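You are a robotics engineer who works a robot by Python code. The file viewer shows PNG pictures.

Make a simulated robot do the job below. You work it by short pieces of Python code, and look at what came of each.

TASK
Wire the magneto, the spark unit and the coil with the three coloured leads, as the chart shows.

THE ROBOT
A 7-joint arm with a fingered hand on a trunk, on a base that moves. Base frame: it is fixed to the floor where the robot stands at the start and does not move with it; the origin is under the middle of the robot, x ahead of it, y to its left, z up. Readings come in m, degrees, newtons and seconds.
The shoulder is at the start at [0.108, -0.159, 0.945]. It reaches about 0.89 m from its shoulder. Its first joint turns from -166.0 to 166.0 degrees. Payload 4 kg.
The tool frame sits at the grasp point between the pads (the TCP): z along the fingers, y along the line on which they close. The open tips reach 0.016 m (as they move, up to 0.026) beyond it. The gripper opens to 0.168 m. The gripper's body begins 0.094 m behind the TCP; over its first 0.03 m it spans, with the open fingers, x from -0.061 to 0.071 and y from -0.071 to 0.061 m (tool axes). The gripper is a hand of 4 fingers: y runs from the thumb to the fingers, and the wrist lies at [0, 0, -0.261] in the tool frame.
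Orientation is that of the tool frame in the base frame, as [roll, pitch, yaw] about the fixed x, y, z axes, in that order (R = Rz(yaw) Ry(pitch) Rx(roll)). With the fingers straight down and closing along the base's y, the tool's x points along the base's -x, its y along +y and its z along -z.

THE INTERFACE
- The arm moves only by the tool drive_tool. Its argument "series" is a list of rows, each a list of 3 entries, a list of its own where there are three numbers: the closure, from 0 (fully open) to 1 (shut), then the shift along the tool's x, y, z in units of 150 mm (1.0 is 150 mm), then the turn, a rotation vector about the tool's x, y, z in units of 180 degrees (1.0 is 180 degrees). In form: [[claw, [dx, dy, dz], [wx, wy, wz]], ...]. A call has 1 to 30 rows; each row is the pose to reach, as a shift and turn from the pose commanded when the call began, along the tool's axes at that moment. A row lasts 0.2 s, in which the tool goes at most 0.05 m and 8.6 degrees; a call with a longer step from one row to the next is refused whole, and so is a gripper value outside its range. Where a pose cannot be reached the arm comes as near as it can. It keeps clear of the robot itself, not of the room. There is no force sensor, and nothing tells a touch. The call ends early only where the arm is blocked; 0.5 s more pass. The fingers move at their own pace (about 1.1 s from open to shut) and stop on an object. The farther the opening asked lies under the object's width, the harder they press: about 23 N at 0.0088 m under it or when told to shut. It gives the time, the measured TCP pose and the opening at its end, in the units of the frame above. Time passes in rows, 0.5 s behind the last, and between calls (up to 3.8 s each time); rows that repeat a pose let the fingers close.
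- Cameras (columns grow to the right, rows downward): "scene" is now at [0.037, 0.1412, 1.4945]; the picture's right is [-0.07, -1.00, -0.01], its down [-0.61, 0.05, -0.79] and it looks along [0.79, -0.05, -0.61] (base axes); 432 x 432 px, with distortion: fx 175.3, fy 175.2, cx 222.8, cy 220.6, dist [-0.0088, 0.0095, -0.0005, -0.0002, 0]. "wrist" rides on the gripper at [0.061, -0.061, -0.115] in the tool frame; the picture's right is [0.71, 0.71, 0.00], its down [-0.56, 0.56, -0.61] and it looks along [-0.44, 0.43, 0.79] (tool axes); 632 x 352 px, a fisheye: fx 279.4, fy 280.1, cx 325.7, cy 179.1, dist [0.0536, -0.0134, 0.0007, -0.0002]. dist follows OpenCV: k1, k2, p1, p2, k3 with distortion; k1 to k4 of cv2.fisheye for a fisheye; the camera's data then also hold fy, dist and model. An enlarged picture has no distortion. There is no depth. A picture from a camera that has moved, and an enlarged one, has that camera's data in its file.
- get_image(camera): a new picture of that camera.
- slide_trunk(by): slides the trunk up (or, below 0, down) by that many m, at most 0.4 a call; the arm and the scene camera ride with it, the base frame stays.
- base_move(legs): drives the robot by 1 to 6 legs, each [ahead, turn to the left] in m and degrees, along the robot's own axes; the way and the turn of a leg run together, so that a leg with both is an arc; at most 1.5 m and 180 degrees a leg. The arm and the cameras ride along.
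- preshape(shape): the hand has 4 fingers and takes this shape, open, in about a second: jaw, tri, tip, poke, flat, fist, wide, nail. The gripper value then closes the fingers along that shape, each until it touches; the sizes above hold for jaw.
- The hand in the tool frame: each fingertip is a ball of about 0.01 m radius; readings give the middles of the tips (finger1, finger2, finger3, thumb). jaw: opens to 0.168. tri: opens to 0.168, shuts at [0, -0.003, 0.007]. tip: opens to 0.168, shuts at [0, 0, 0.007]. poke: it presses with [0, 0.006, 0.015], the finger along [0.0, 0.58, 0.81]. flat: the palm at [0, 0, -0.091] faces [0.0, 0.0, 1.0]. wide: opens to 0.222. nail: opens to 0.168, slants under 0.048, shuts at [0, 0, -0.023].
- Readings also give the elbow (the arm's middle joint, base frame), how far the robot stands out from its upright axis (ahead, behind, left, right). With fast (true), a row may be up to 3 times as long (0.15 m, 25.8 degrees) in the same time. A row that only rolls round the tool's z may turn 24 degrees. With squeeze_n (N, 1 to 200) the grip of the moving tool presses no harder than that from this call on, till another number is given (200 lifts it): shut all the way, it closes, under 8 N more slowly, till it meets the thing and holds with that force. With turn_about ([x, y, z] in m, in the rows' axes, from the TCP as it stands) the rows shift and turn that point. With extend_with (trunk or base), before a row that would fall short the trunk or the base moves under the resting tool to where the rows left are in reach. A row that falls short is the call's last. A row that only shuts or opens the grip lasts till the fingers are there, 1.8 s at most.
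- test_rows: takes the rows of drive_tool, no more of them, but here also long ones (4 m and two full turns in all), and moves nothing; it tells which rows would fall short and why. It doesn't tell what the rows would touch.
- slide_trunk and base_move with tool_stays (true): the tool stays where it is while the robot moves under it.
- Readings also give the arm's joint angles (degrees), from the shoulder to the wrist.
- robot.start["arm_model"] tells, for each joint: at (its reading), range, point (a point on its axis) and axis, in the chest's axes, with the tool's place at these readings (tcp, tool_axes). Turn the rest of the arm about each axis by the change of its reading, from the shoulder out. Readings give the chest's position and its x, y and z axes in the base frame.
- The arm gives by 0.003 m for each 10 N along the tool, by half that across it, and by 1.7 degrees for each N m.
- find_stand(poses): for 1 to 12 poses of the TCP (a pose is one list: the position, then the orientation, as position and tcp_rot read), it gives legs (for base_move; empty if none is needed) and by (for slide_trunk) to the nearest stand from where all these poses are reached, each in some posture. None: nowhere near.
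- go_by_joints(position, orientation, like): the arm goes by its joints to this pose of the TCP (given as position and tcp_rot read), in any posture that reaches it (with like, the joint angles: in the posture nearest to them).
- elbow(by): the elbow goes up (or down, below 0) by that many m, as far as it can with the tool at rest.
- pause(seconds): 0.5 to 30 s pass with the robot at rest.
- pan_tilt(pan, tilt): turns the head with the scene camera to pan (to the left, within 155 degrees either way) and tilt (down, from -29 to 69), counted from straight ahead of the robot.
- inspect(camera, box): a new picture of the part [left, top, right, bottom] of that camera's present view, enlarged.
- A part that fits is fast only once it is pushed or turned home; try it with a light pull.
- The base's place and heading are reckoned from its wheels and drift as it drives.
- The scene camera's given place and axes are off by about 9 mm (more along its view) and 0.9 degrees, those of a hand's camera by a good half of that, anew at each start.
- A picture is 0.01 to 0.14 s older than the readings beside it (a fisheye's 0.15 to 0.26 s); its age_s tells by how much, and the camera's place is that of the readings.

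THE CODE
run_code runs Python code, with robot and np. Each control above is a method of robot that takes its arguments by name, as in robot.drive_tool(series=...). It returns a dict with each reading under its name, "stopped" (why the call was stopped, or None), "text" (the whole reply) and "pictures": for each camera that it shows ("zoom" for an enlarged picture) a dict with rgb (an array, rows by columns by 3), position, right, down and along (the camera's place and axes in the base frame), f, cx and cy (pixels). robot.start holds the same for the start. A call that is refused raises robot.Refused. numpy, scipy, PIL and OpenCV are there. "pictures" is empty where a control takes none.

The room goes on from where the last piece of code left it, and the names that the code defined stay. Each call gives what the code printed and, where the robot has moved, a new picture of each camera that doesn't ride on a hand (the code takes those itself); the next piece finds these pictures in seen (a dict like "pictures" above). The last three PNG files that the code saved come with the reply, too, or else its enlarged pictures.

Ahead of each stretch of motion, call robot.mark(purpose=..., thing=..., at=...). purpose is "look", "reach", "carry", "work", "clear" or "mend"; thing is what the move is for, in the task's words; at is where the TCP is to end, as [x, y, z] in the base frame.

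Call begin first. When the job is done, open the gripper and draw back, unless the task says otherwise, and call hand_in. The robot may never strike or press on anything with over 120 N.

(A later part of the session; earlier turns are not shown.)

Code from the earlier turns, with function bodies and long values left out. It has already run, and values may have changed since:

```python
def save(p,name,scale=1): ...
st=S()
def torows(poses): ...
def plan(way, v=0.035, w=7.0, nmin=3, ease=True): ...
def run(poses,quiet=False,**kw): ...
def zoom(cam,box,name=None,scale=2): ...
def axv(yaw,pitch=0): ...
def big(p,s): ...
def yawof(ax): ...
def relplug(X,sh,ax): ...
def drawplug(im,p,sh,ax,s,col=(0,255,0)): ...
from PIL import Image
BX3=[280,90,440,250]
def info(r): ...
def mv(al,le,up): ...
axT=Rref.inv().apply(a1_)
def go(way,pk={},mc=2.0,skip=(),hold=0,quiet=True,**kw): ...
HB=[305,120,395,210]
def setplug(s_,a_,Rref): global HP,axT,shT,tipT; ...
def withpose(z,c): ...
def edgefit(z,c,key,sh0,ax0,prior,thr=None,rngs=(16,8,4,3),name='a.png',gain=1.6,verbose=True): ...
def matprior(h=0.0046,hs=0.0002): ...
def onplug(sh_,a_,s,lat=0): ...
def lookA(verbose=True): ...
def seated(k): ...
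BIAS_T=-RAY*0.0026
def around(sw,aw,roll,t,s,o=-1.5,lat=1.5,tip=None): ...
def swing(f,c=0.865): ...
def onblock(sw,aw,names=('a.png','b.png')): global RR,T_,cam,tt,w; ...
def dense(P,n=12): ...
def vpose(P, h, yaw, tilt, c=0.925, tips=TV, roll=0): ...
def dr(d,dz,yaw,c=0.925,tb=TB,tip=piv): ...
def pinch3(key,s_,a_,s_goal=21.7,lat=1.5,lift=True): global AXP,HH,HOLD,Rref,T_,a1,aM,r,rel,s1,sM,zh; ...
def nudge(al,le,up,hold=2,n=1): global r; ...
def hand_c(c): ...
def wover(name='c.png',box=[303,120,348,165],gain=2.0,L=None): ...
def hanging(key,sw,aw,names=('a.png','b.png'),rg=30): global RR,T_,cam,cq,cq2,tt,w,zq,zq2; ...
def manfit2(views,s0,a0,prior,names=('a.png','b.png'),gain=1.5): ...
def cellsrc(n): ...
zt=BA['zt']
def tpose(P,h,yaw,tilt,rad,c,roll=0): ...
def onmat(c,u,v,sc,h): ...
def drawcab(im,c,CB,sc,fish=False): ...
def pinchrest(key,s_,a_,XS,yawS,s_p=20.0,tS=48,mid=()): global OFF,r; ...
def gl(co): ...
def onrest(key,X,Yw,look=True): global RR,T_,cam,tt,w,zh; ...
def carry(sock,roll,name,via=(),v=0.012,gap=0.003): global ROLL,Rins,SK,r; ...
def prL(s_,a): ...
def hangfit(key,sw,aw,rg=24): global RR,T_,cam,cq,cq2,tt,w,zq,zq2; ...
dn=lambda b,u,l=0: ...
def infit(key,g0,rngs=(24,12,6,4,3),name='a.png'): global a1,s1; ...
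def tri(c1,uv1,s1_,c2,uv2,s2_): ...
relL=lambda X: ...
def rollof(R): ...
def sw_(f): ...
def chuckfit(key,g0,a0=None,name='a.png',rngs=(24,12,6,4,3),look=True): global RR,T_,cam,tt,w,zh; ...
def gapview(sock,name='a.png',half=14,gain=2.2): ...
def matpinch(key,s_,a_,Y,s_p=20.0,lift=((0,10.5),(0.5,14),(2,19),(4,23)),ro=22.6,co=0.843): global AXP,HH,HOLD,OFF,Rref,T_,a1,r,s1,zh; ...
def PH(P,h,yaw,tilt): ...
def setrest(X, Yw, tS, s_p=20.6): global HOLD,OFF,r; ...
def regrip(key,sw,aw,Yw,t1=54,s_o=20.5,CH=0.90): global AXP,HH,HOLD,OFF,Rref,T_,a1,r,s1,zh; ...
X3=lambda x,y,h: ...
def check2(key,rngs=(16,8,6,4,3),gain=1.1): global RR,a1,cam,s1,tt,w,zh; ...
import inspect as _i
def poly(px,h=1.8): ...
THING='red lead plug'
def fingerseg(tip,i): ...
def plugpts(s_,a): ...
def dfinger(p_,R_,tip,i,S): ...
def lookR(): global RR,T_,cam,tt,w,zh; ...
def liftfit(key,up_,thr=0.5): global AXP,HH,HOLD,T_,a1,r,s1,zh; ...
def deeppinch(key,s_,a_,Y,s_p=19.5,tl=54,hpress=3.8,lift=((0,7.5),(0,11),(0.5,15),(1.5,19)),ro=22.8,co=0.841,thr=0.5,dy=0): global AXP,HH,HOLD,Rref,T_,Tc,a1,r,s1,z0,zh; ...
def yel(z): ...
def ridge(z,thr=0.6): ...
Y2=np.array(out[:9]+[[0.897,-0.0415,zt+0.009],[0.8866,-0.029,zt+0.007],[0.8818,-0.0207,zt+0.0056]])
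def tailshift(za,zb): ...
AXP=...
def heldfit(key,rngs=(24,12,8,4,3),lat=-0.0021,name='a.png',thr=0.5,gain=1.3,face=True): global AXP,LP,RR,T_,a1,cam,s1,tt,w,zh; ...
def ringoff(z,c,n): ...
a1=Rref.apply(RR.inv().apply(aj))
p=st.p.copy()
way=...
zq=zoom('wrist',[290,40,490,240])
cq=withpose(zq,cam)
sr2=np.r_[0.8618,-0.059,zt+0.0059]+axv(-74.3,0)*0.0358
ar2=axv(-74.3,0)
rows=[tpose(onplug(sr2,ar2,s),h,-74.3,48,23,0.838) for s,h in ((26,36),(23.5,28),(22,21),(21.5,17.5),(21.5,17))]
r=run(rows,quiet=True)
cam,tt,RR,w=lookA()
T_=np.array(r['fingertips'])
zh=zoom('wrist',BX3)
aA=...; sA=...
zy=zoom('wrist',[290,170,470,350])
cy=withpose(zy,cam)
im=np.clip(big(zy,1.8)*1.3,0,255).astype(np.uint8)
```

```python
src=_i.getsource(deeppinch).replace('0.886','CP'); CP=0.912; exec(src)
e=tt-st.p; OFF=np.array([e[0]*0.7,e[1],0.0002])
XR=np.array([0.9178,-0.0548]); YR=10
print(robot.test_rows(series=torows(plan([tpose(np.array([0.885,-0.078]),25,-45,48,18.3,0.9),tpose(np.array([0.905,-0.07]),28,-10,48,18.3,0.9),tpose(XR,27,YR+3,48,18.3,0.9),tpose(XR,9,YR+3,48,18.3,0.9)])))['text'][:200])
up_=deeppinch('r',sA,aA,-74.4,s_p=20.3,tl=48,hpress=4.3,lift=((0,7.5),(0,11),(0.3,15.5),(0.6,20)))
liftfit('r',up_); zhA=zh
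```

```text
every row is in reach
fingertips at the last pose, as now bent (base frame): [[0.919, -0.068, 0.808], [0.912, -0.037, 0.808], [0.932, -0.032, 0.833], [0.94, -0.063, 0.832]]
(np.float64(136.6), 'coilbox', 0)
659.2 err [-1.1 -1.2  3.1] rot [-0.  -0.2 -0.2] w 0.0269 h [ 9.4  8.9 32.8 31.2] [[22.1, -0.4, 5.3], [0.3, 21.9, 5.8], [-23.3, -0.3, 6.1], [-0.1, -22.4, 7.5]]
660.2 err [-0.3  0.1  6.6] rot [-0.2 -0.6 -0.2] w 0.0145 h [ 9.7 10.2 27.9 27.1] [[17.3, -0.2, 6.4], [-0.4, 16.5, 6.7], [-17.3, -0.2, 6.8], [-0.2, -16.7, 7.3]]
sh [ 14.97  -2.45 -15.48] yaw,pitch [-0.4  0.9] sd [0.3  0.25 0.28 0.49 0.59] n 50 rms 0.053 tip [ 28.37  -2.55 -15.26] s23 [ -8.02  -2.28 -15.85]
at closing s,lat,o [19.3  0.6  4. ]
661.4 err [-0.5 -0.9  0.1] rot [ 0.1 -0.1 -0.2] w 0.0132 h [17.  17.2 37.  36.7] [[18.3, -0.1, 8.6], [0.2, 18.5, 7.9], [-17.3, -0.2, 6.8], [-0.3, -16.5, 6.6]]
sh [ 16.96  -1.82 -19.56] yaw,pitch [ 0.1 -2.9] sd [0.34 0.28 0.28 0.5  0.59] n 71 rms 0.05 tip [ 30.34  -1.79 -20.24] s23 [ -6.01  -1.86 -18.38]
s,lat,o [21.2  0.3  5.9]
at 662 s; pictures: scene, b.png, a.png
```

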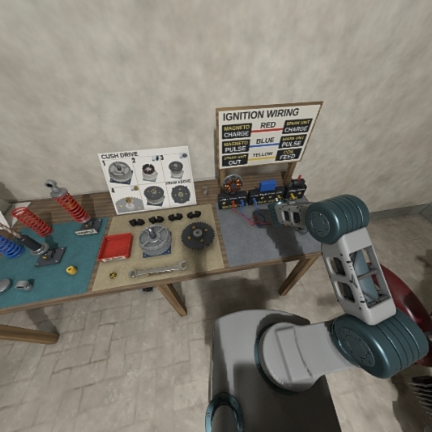

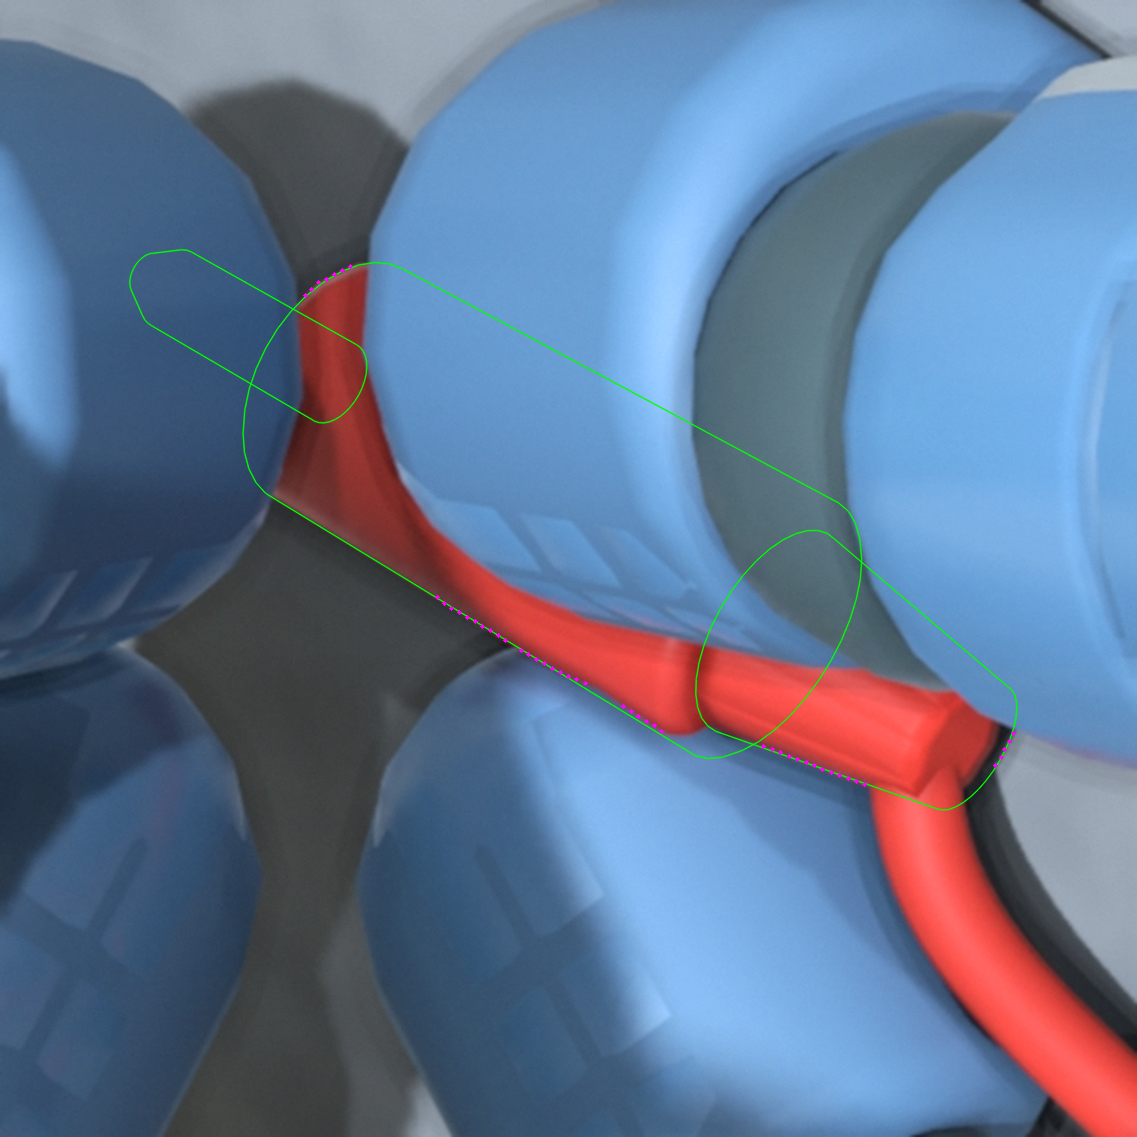

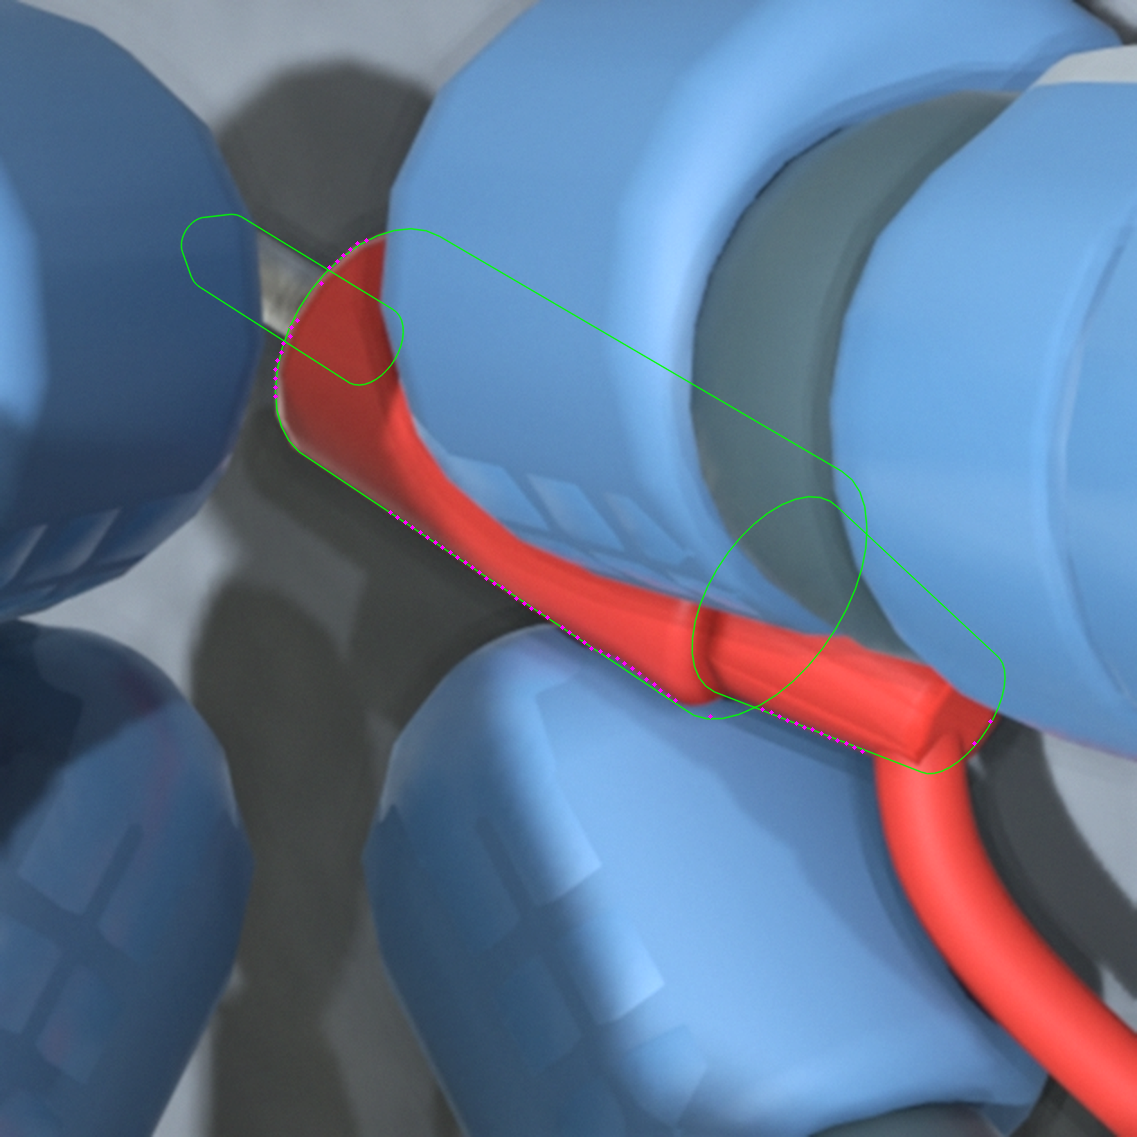

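```python
zh2=zoom('wrist',HB); ts=tailshift(zhA,zh2); print(ts); save(zh2,'a.png',1.8)
assert ts[2]>0.8 and abs(ts[0])<7 and abs(ts[1])<7
dy=-yawof(a1); OFF=np.array([0.0,-0.0012,0.0]); print(st.p+st.R.apply(AXP))
way=[PH(np.array([0.873,-0.076]),18,-62,48),PH(np.array([0.888,-0.077]),22,-38,48),PH(np.array([0.905,-0.069]),24.5,-10,48),PH(XR+[-0.001,-0.001],23.5,YR+dy-1,48),PH(XR,19,YR+dy,48)]
ps=plan(way,v=0.012,w=7)+[PH(XR,h,YR+dy,48) for h in (16,14.3,14)]
robot.mark(purpose='carry',thing=THING+', onto the yellow cable to grip it at its middle',at=list(ps[-1][0])); print(len(ps))
r=run(ps,quiet=True); info(r); print(r['joint angles'])
zq=zoom('wrist',[290,90,470,270])
try: heldfit('r',rngs=(24,12,8,4,3))
except Exception as ex: print('no fit')
save(w,'b.png',2); cq=withpose(zq,cam); im=np.clip(big(zq,1.8)*1.4,0,255).astype(np.uint8); Yf=Y2.copy(); Yf[:,2]-=0.003; drawcab(im,cq,Yf,1.8); drawplug(im,cq,tt+RR.apply(shT),RR.apply(axT),1.8); Image.fromarray(im).save('c.png')
```

```text
(np.int64(-1), np.int64(0), 0.999)
[ 0.8658 -0.0725  0.8169]
18
665.3 err [-1.2 -1.7  1.2] rot [-0.1  0.2 -0.2] w 0.0139 h [20.1 20.5 38.3 38.1] [[17.5, 0.0, 6.7], [0.2, 17.0, 6.2], [-17.3, -0.2, 6.8], [-0.3, -16.5, 6.6]]
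[97.9, -76.4, 46.4, 92.1, -30.5, 2.2, -165.8]
n 24 rings 0 y -0.127 0.113 shift [0.3  1.47 1.43] sd [0.37 0.2  0.43] rot [-0.04  0.03  0.11] rms 0.47
true-cmd [-1.73 -0.16  1.81] [ 0.1   0.21 -0.07]
no fit
at 665 s; pictures: scene, a.png, b.png, c.png
```

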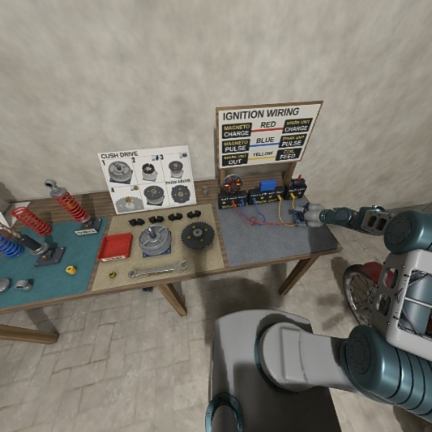

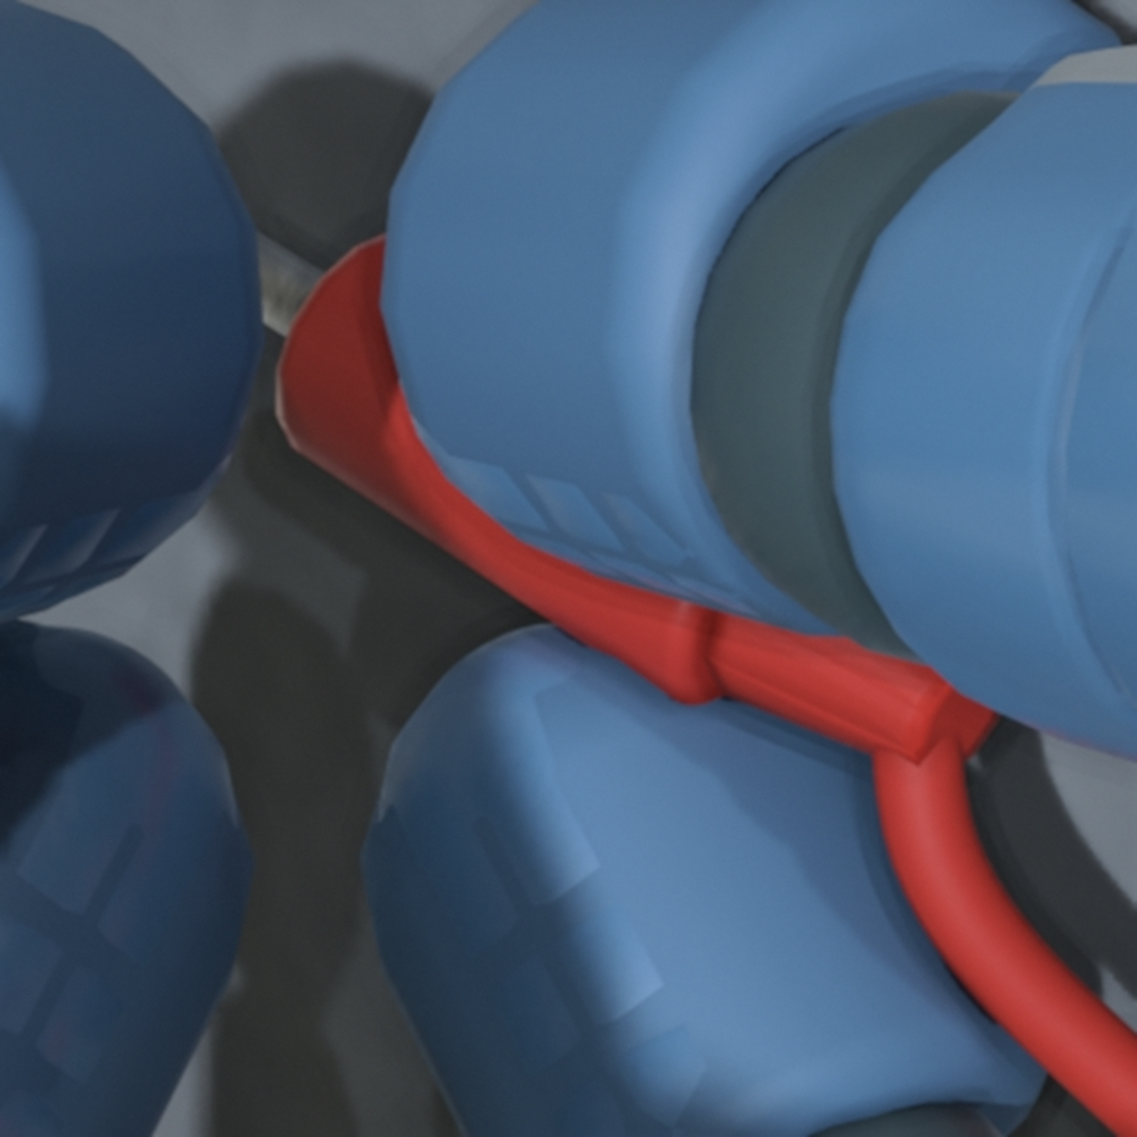

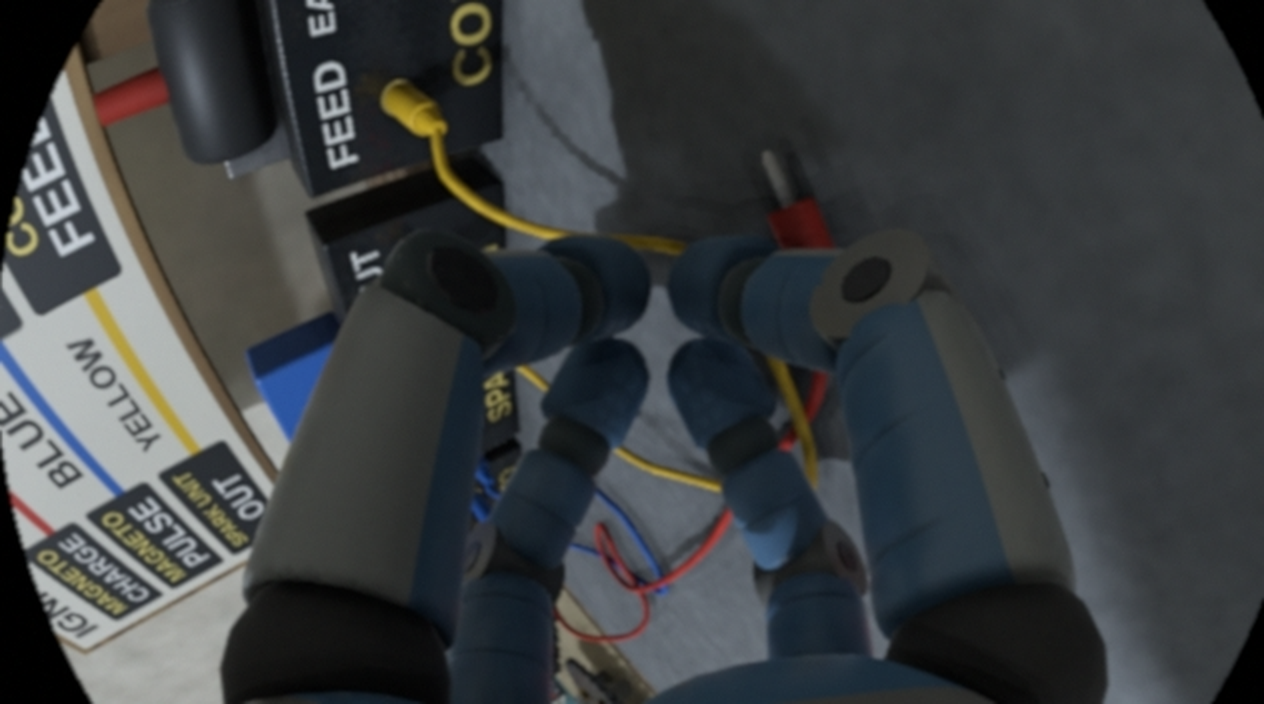

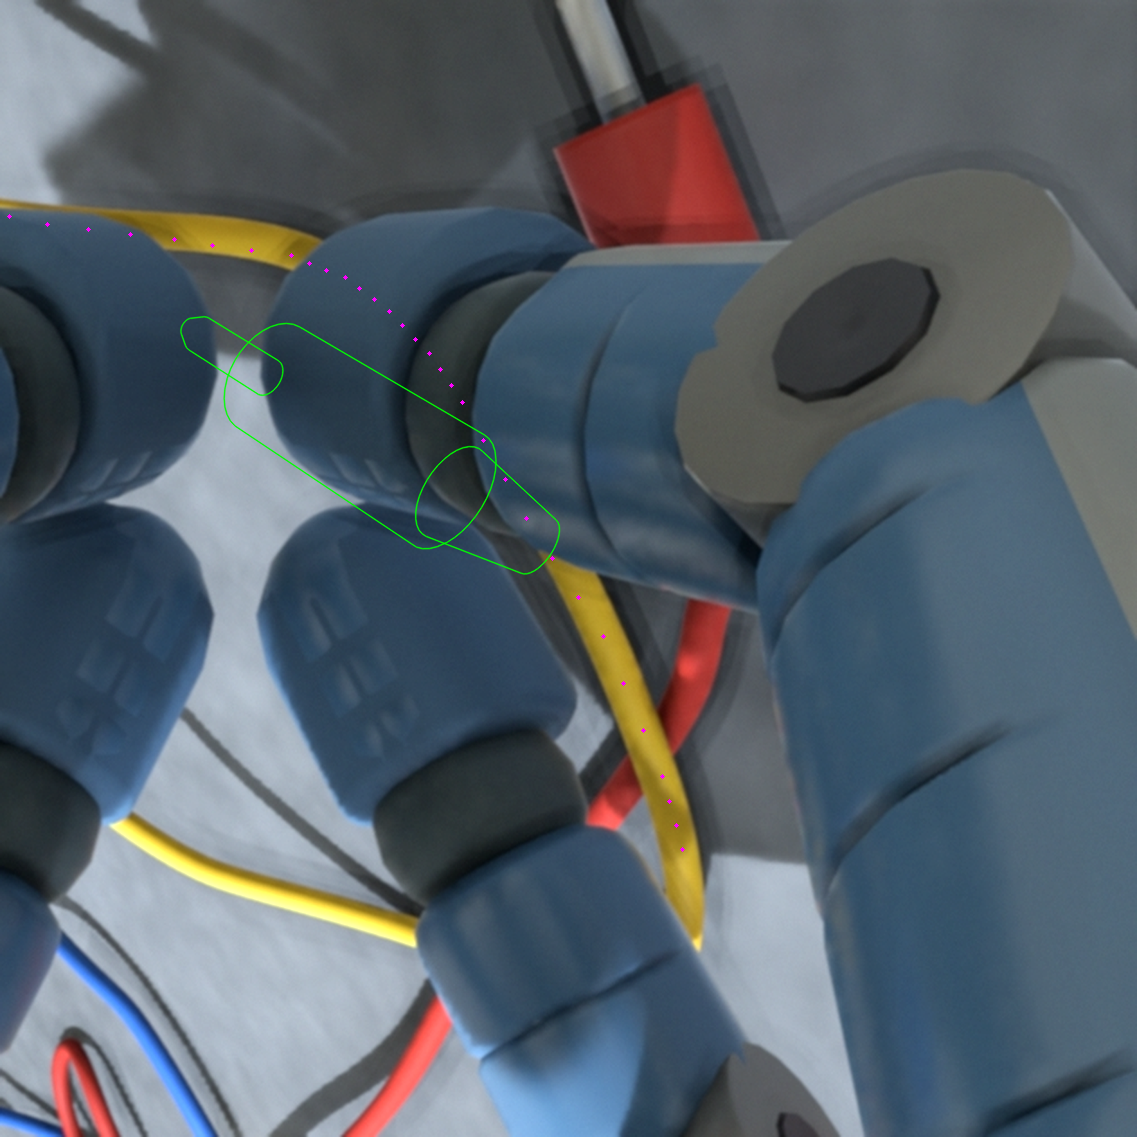

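```python
HOLD=None; T_=np.array(r['fingertips'])
zq2=zoom('wrist',[350,55,450,155]); cq2=withpose(zq2,cam); save(zq2,'a.png',1.8)
z=zoom('scene',[230,175,320,265],'c.png',2.8); z2=zoom('scene',[283,205,313,235],'b.png',2.8)
A=onmat(cq,628,118,1.8,5.9); B=onmat(cq,580,0,1.8,5.9); print(A,yawof(B-A))
```

```text
[ 0.912  -0.0888  0.8091] -42.24557269699008
at 665 s; pictures: a.png, c.png, b.png
```

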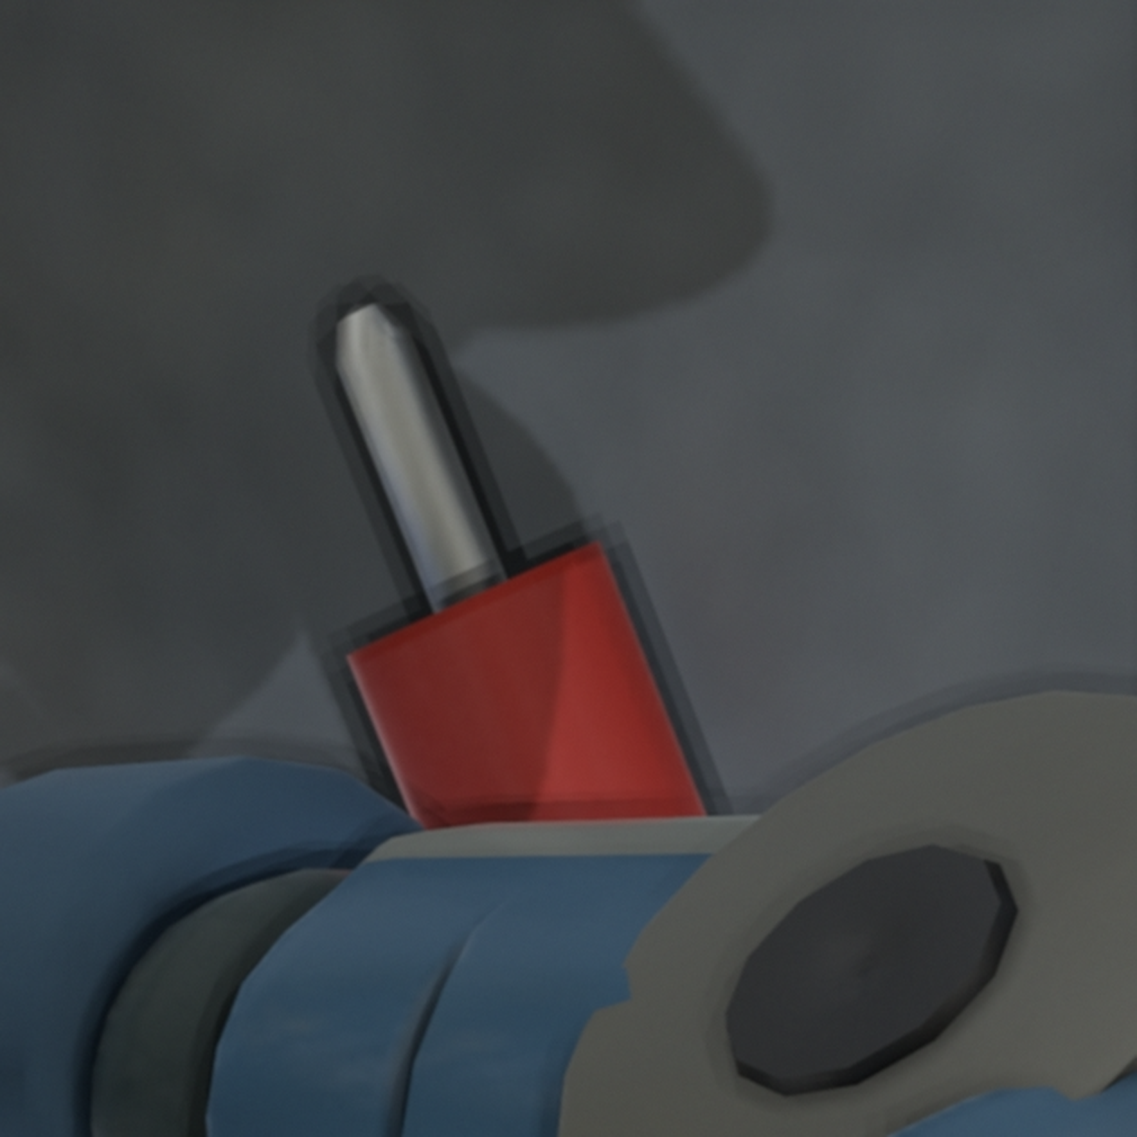

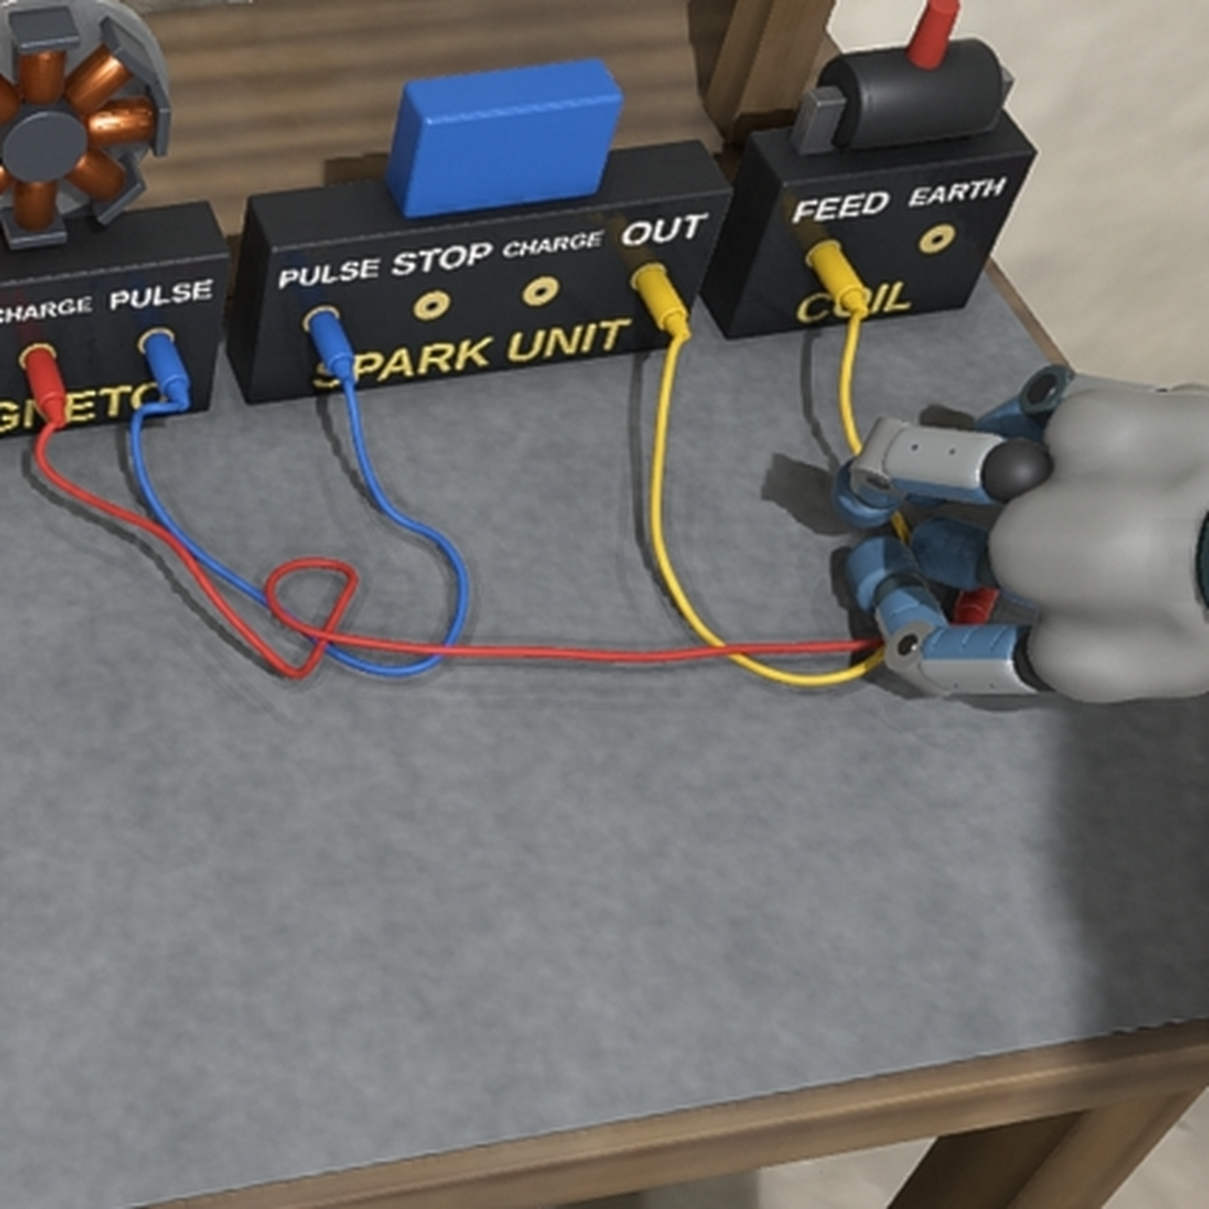

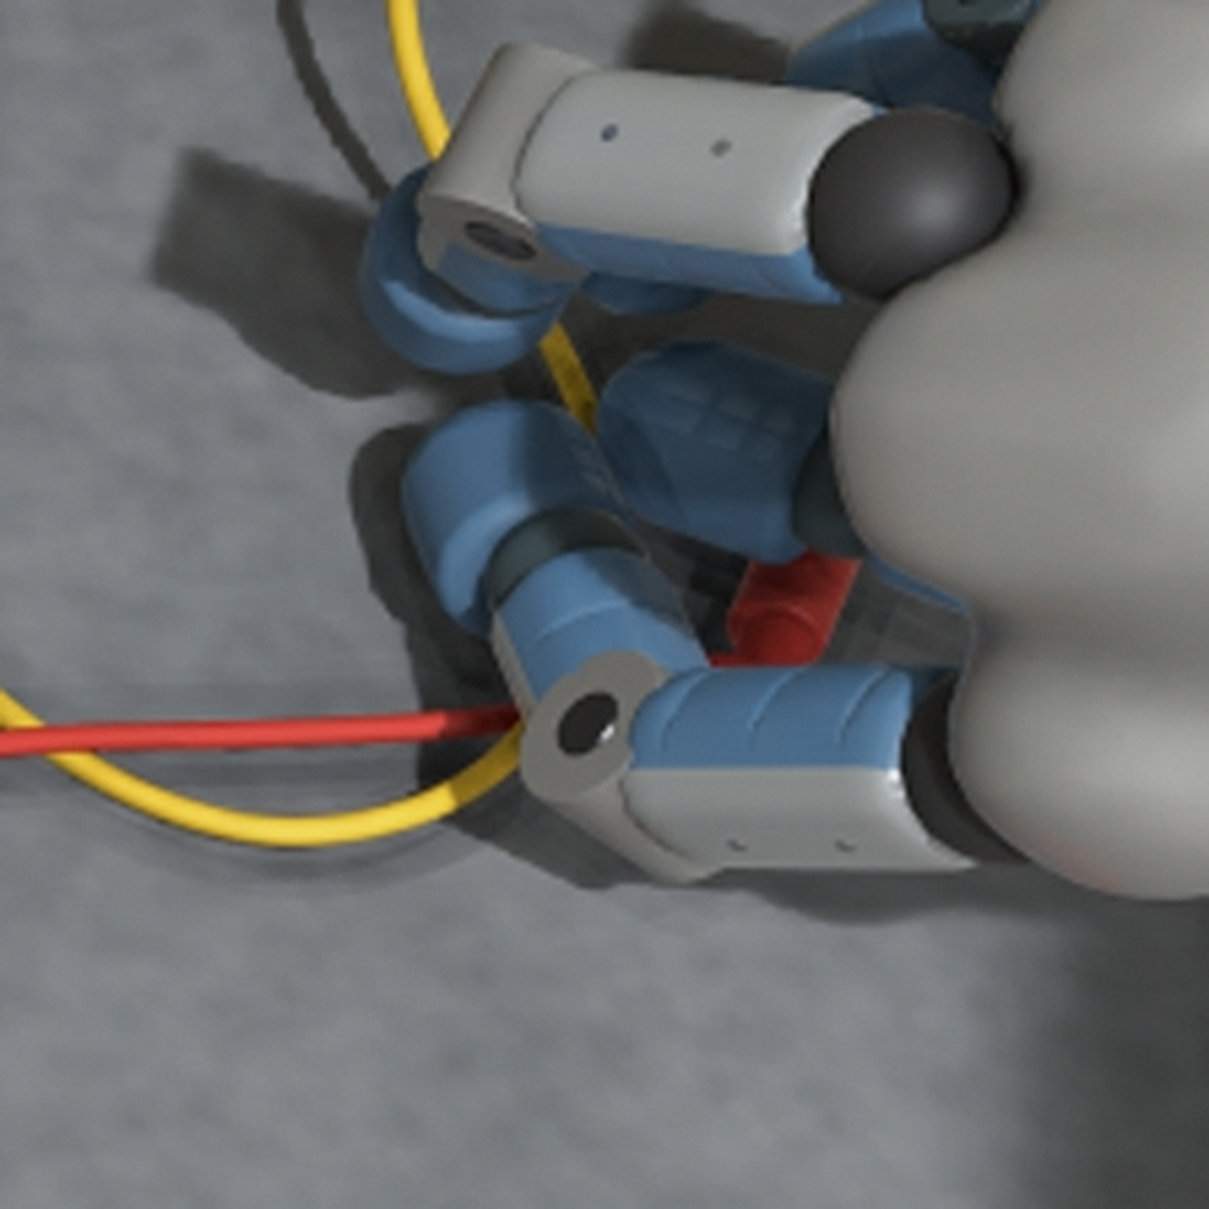

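```python
sr2,ar2=edgefit(zq2,cq2,'r',A,axv(-42,0),matprior(0.0059,0.0003),rngs=(20,12,6,4),name=None,thr=0.45)
Y=yawof(ar2); OFF=np.array([-0.0008,-0.0005,0.0006]); Xm=tt+RR.apply(T_[:2].mean(0)+BIAS_T)
way=[tpose(Xm+[-0.004,-0.004,0],30,2,48,21,0.85),tpose(onplug(sr2,ar2,20,3),30,-28,48,22.6,0.841),tpose(onplug(sr2,ar2,21.5),22,Y,48,22.6,0.841),tpose(onplug(sr2,ar2,21.5),16,Y,48,22.6,0.841)]
robot.mark(purpose='mend',thing=THING,at=list(way[-1][0]))
r=go(way,pk=dict(v=0.012,w=7.5),hold=1,mc=0.5,squeeze_n=200)
cam,tt,RR,w=lookA(); save(w,'b.png',2); T_=np.array(r['fingertips']); zh=zoom('wrist',BX3)
sA,aA=edgefit(zh,withpose(zh,cam),'r',sr2,ar2,matprior(0.0059,0.0006),rngs=(30,20,14,8,5,4),name='a.png',gain=1.4,thr=0.5)
print('balls rel',[relplug(tt+RR.apply(t+BIAS_T),sA,aA).round(1) for t in T_[:2]],'hand yaw',round(yawof(RR.apply([-1,-1,0])),1))
```

```text
sh [912.11 -88.96 809.28] yaw,pitch [-42.6  -0. ] sd [0.16 0.18 0.29 0.58 0.3 ] n 76 rms 0.043 tip [921.98 -98.03 809.28] s23 [895.17 -73.41 809.28]
rows 10 clearance (np.float64(2.4), 'table', 9)
667.8 err [-1.2 -1.4 -1.1] rot [ 0.  -0.3 -0.2] w 0.0251 h [13.4 13.  36.3 35.2] [[21.9, -0.5, 6.3], [0.5, 22.0, 6.1], [-23.7, -0.1, 7.9], [0.0, -21.6, 7.5]]
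n 23 rings 2 y -0.101 0.1 shift [ 0.59 -0.73  2.18] sd [0.38 0.54 0.6 ] rot [0.24 0.05 0.03] rms 0.46
true-cmd [ 0.02 -2.45  1.04] [ 0.17 -0.15 -0.17]
sh [912.24 -88.68 809.53] yaw,pitch [-42.2   0. ] sd [0.49 0.14 0.41 0.39 0.29] n 45 rms 0.086 tip [922.17 -97.68 809.54] s23 [895.19 -73.25 809.53]
balls rel [array([ 19.2, -16.8,  10.8]), array([19.6, 14.2, 10.5])] hand yaw -43.0
at 668 s; pictures: scene, b.png, a.png
```

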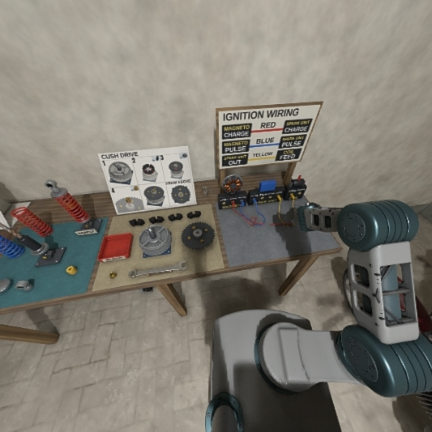

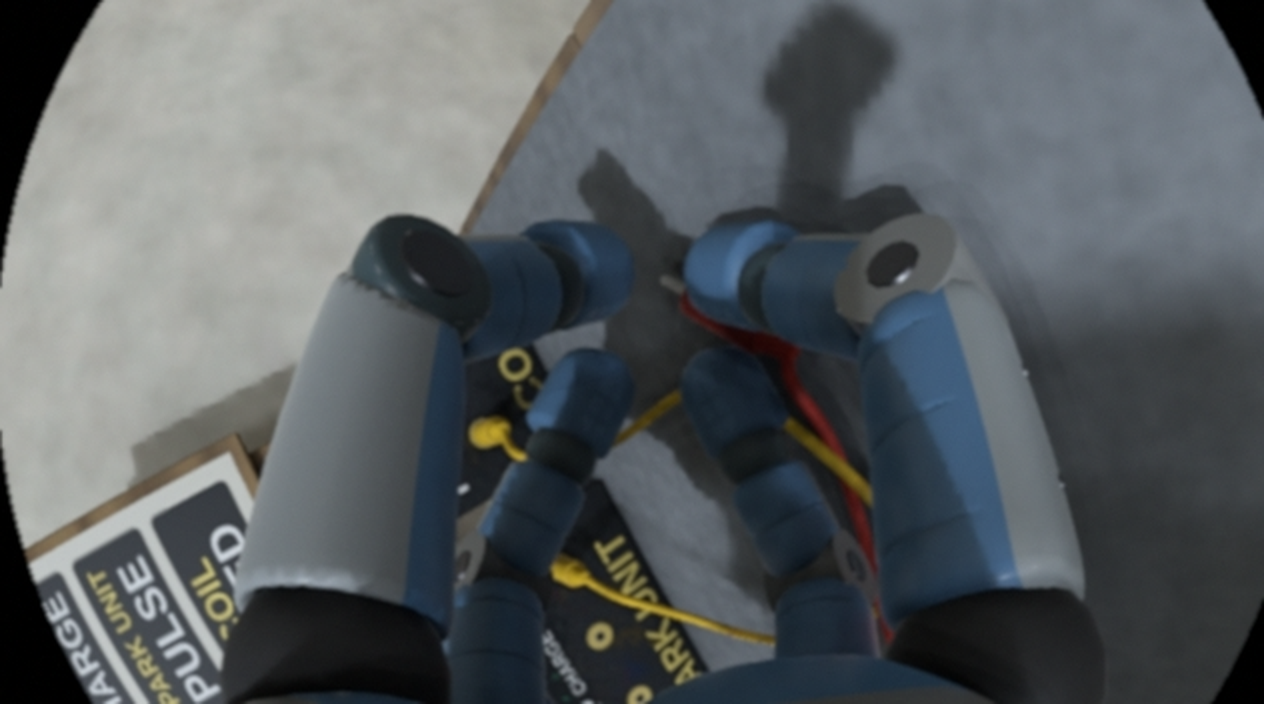

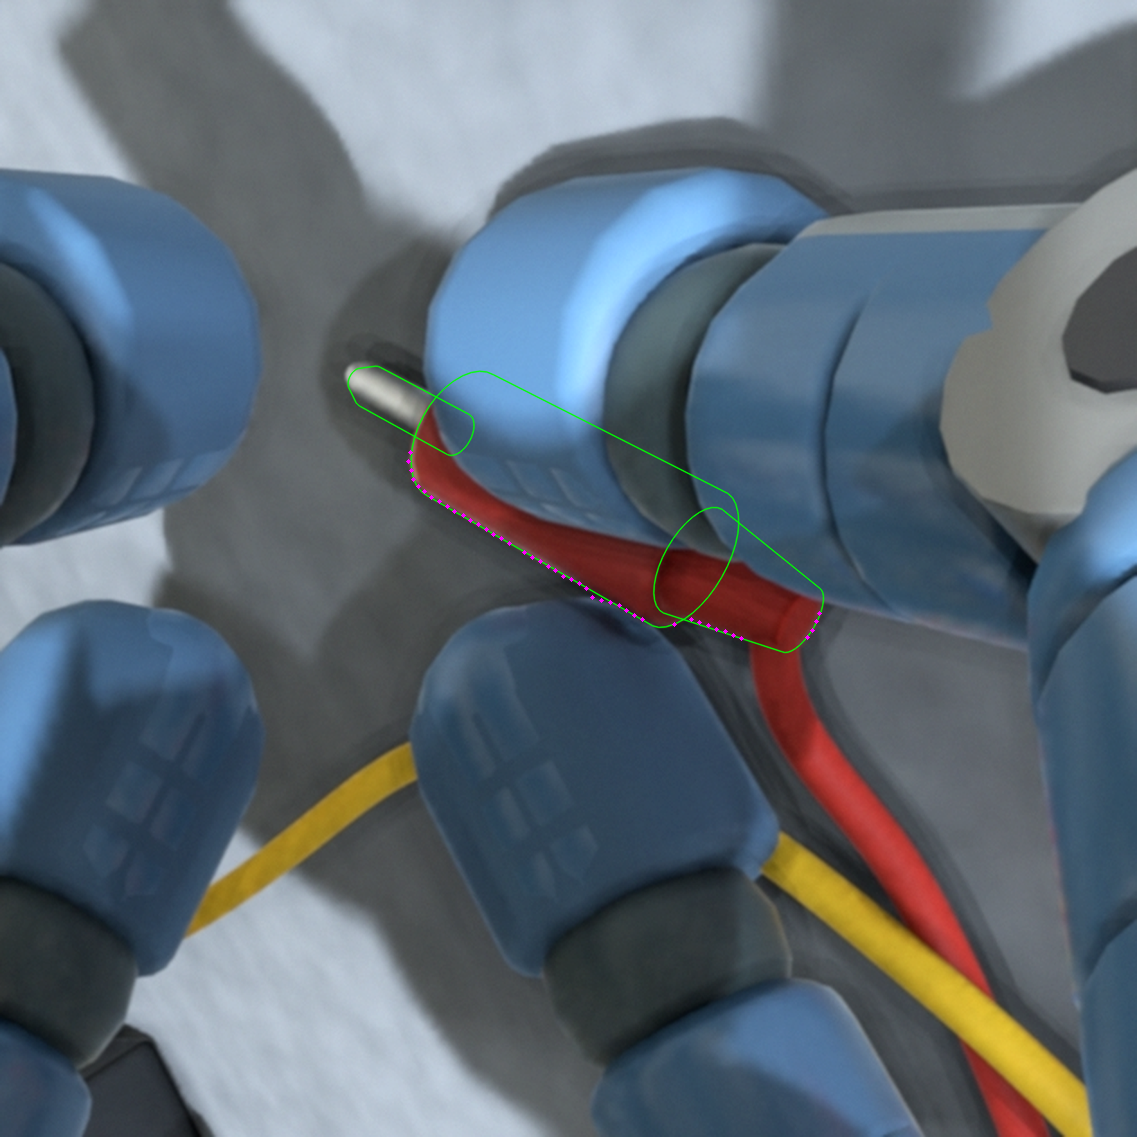

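```python
zoom('scene',[230,175,320,265],'a.png',2.8)
w=robot.get_image(camera='wrist')['pictures']['wrist']
from PIL import Image
Image.fromarray(w['rgb']).resize((1264,704),Image.LANCZOS).save('b.png')
print(st.p,st.c,sA,aA)
print(Y2)
```

```text
[ 0.9034 -0.0777  0.8332] 0.841 [ 0.9122 -0.0887  0.8095] [ 0.7413 -0.6712  0.0003]
[[ 0.9764 -0.053   0.8331]
 [ 0.9647 -0.0543  0.8273]
 [ 0.9518 -0.0577  0.8212]
 [ 0.9399 -0.0611  0.8167]
 [ 0.9341 -0.0615  0.8151]
 [ 0.9285 -0.0607  0.8145]
 [ 0.9231 -0.0592  0.8142]
 [ 0.9179 -0.0569  0.8145]
 [ 0.9073 -0.0506  0.8151]
 [ 0.897  -0.0415  0.8122]
 [ 0.8866 -0.029   0.8102]
 [ 0.8818 -0.0207  0.8088]]
at 668 s; pictures: a.png, b.png
```

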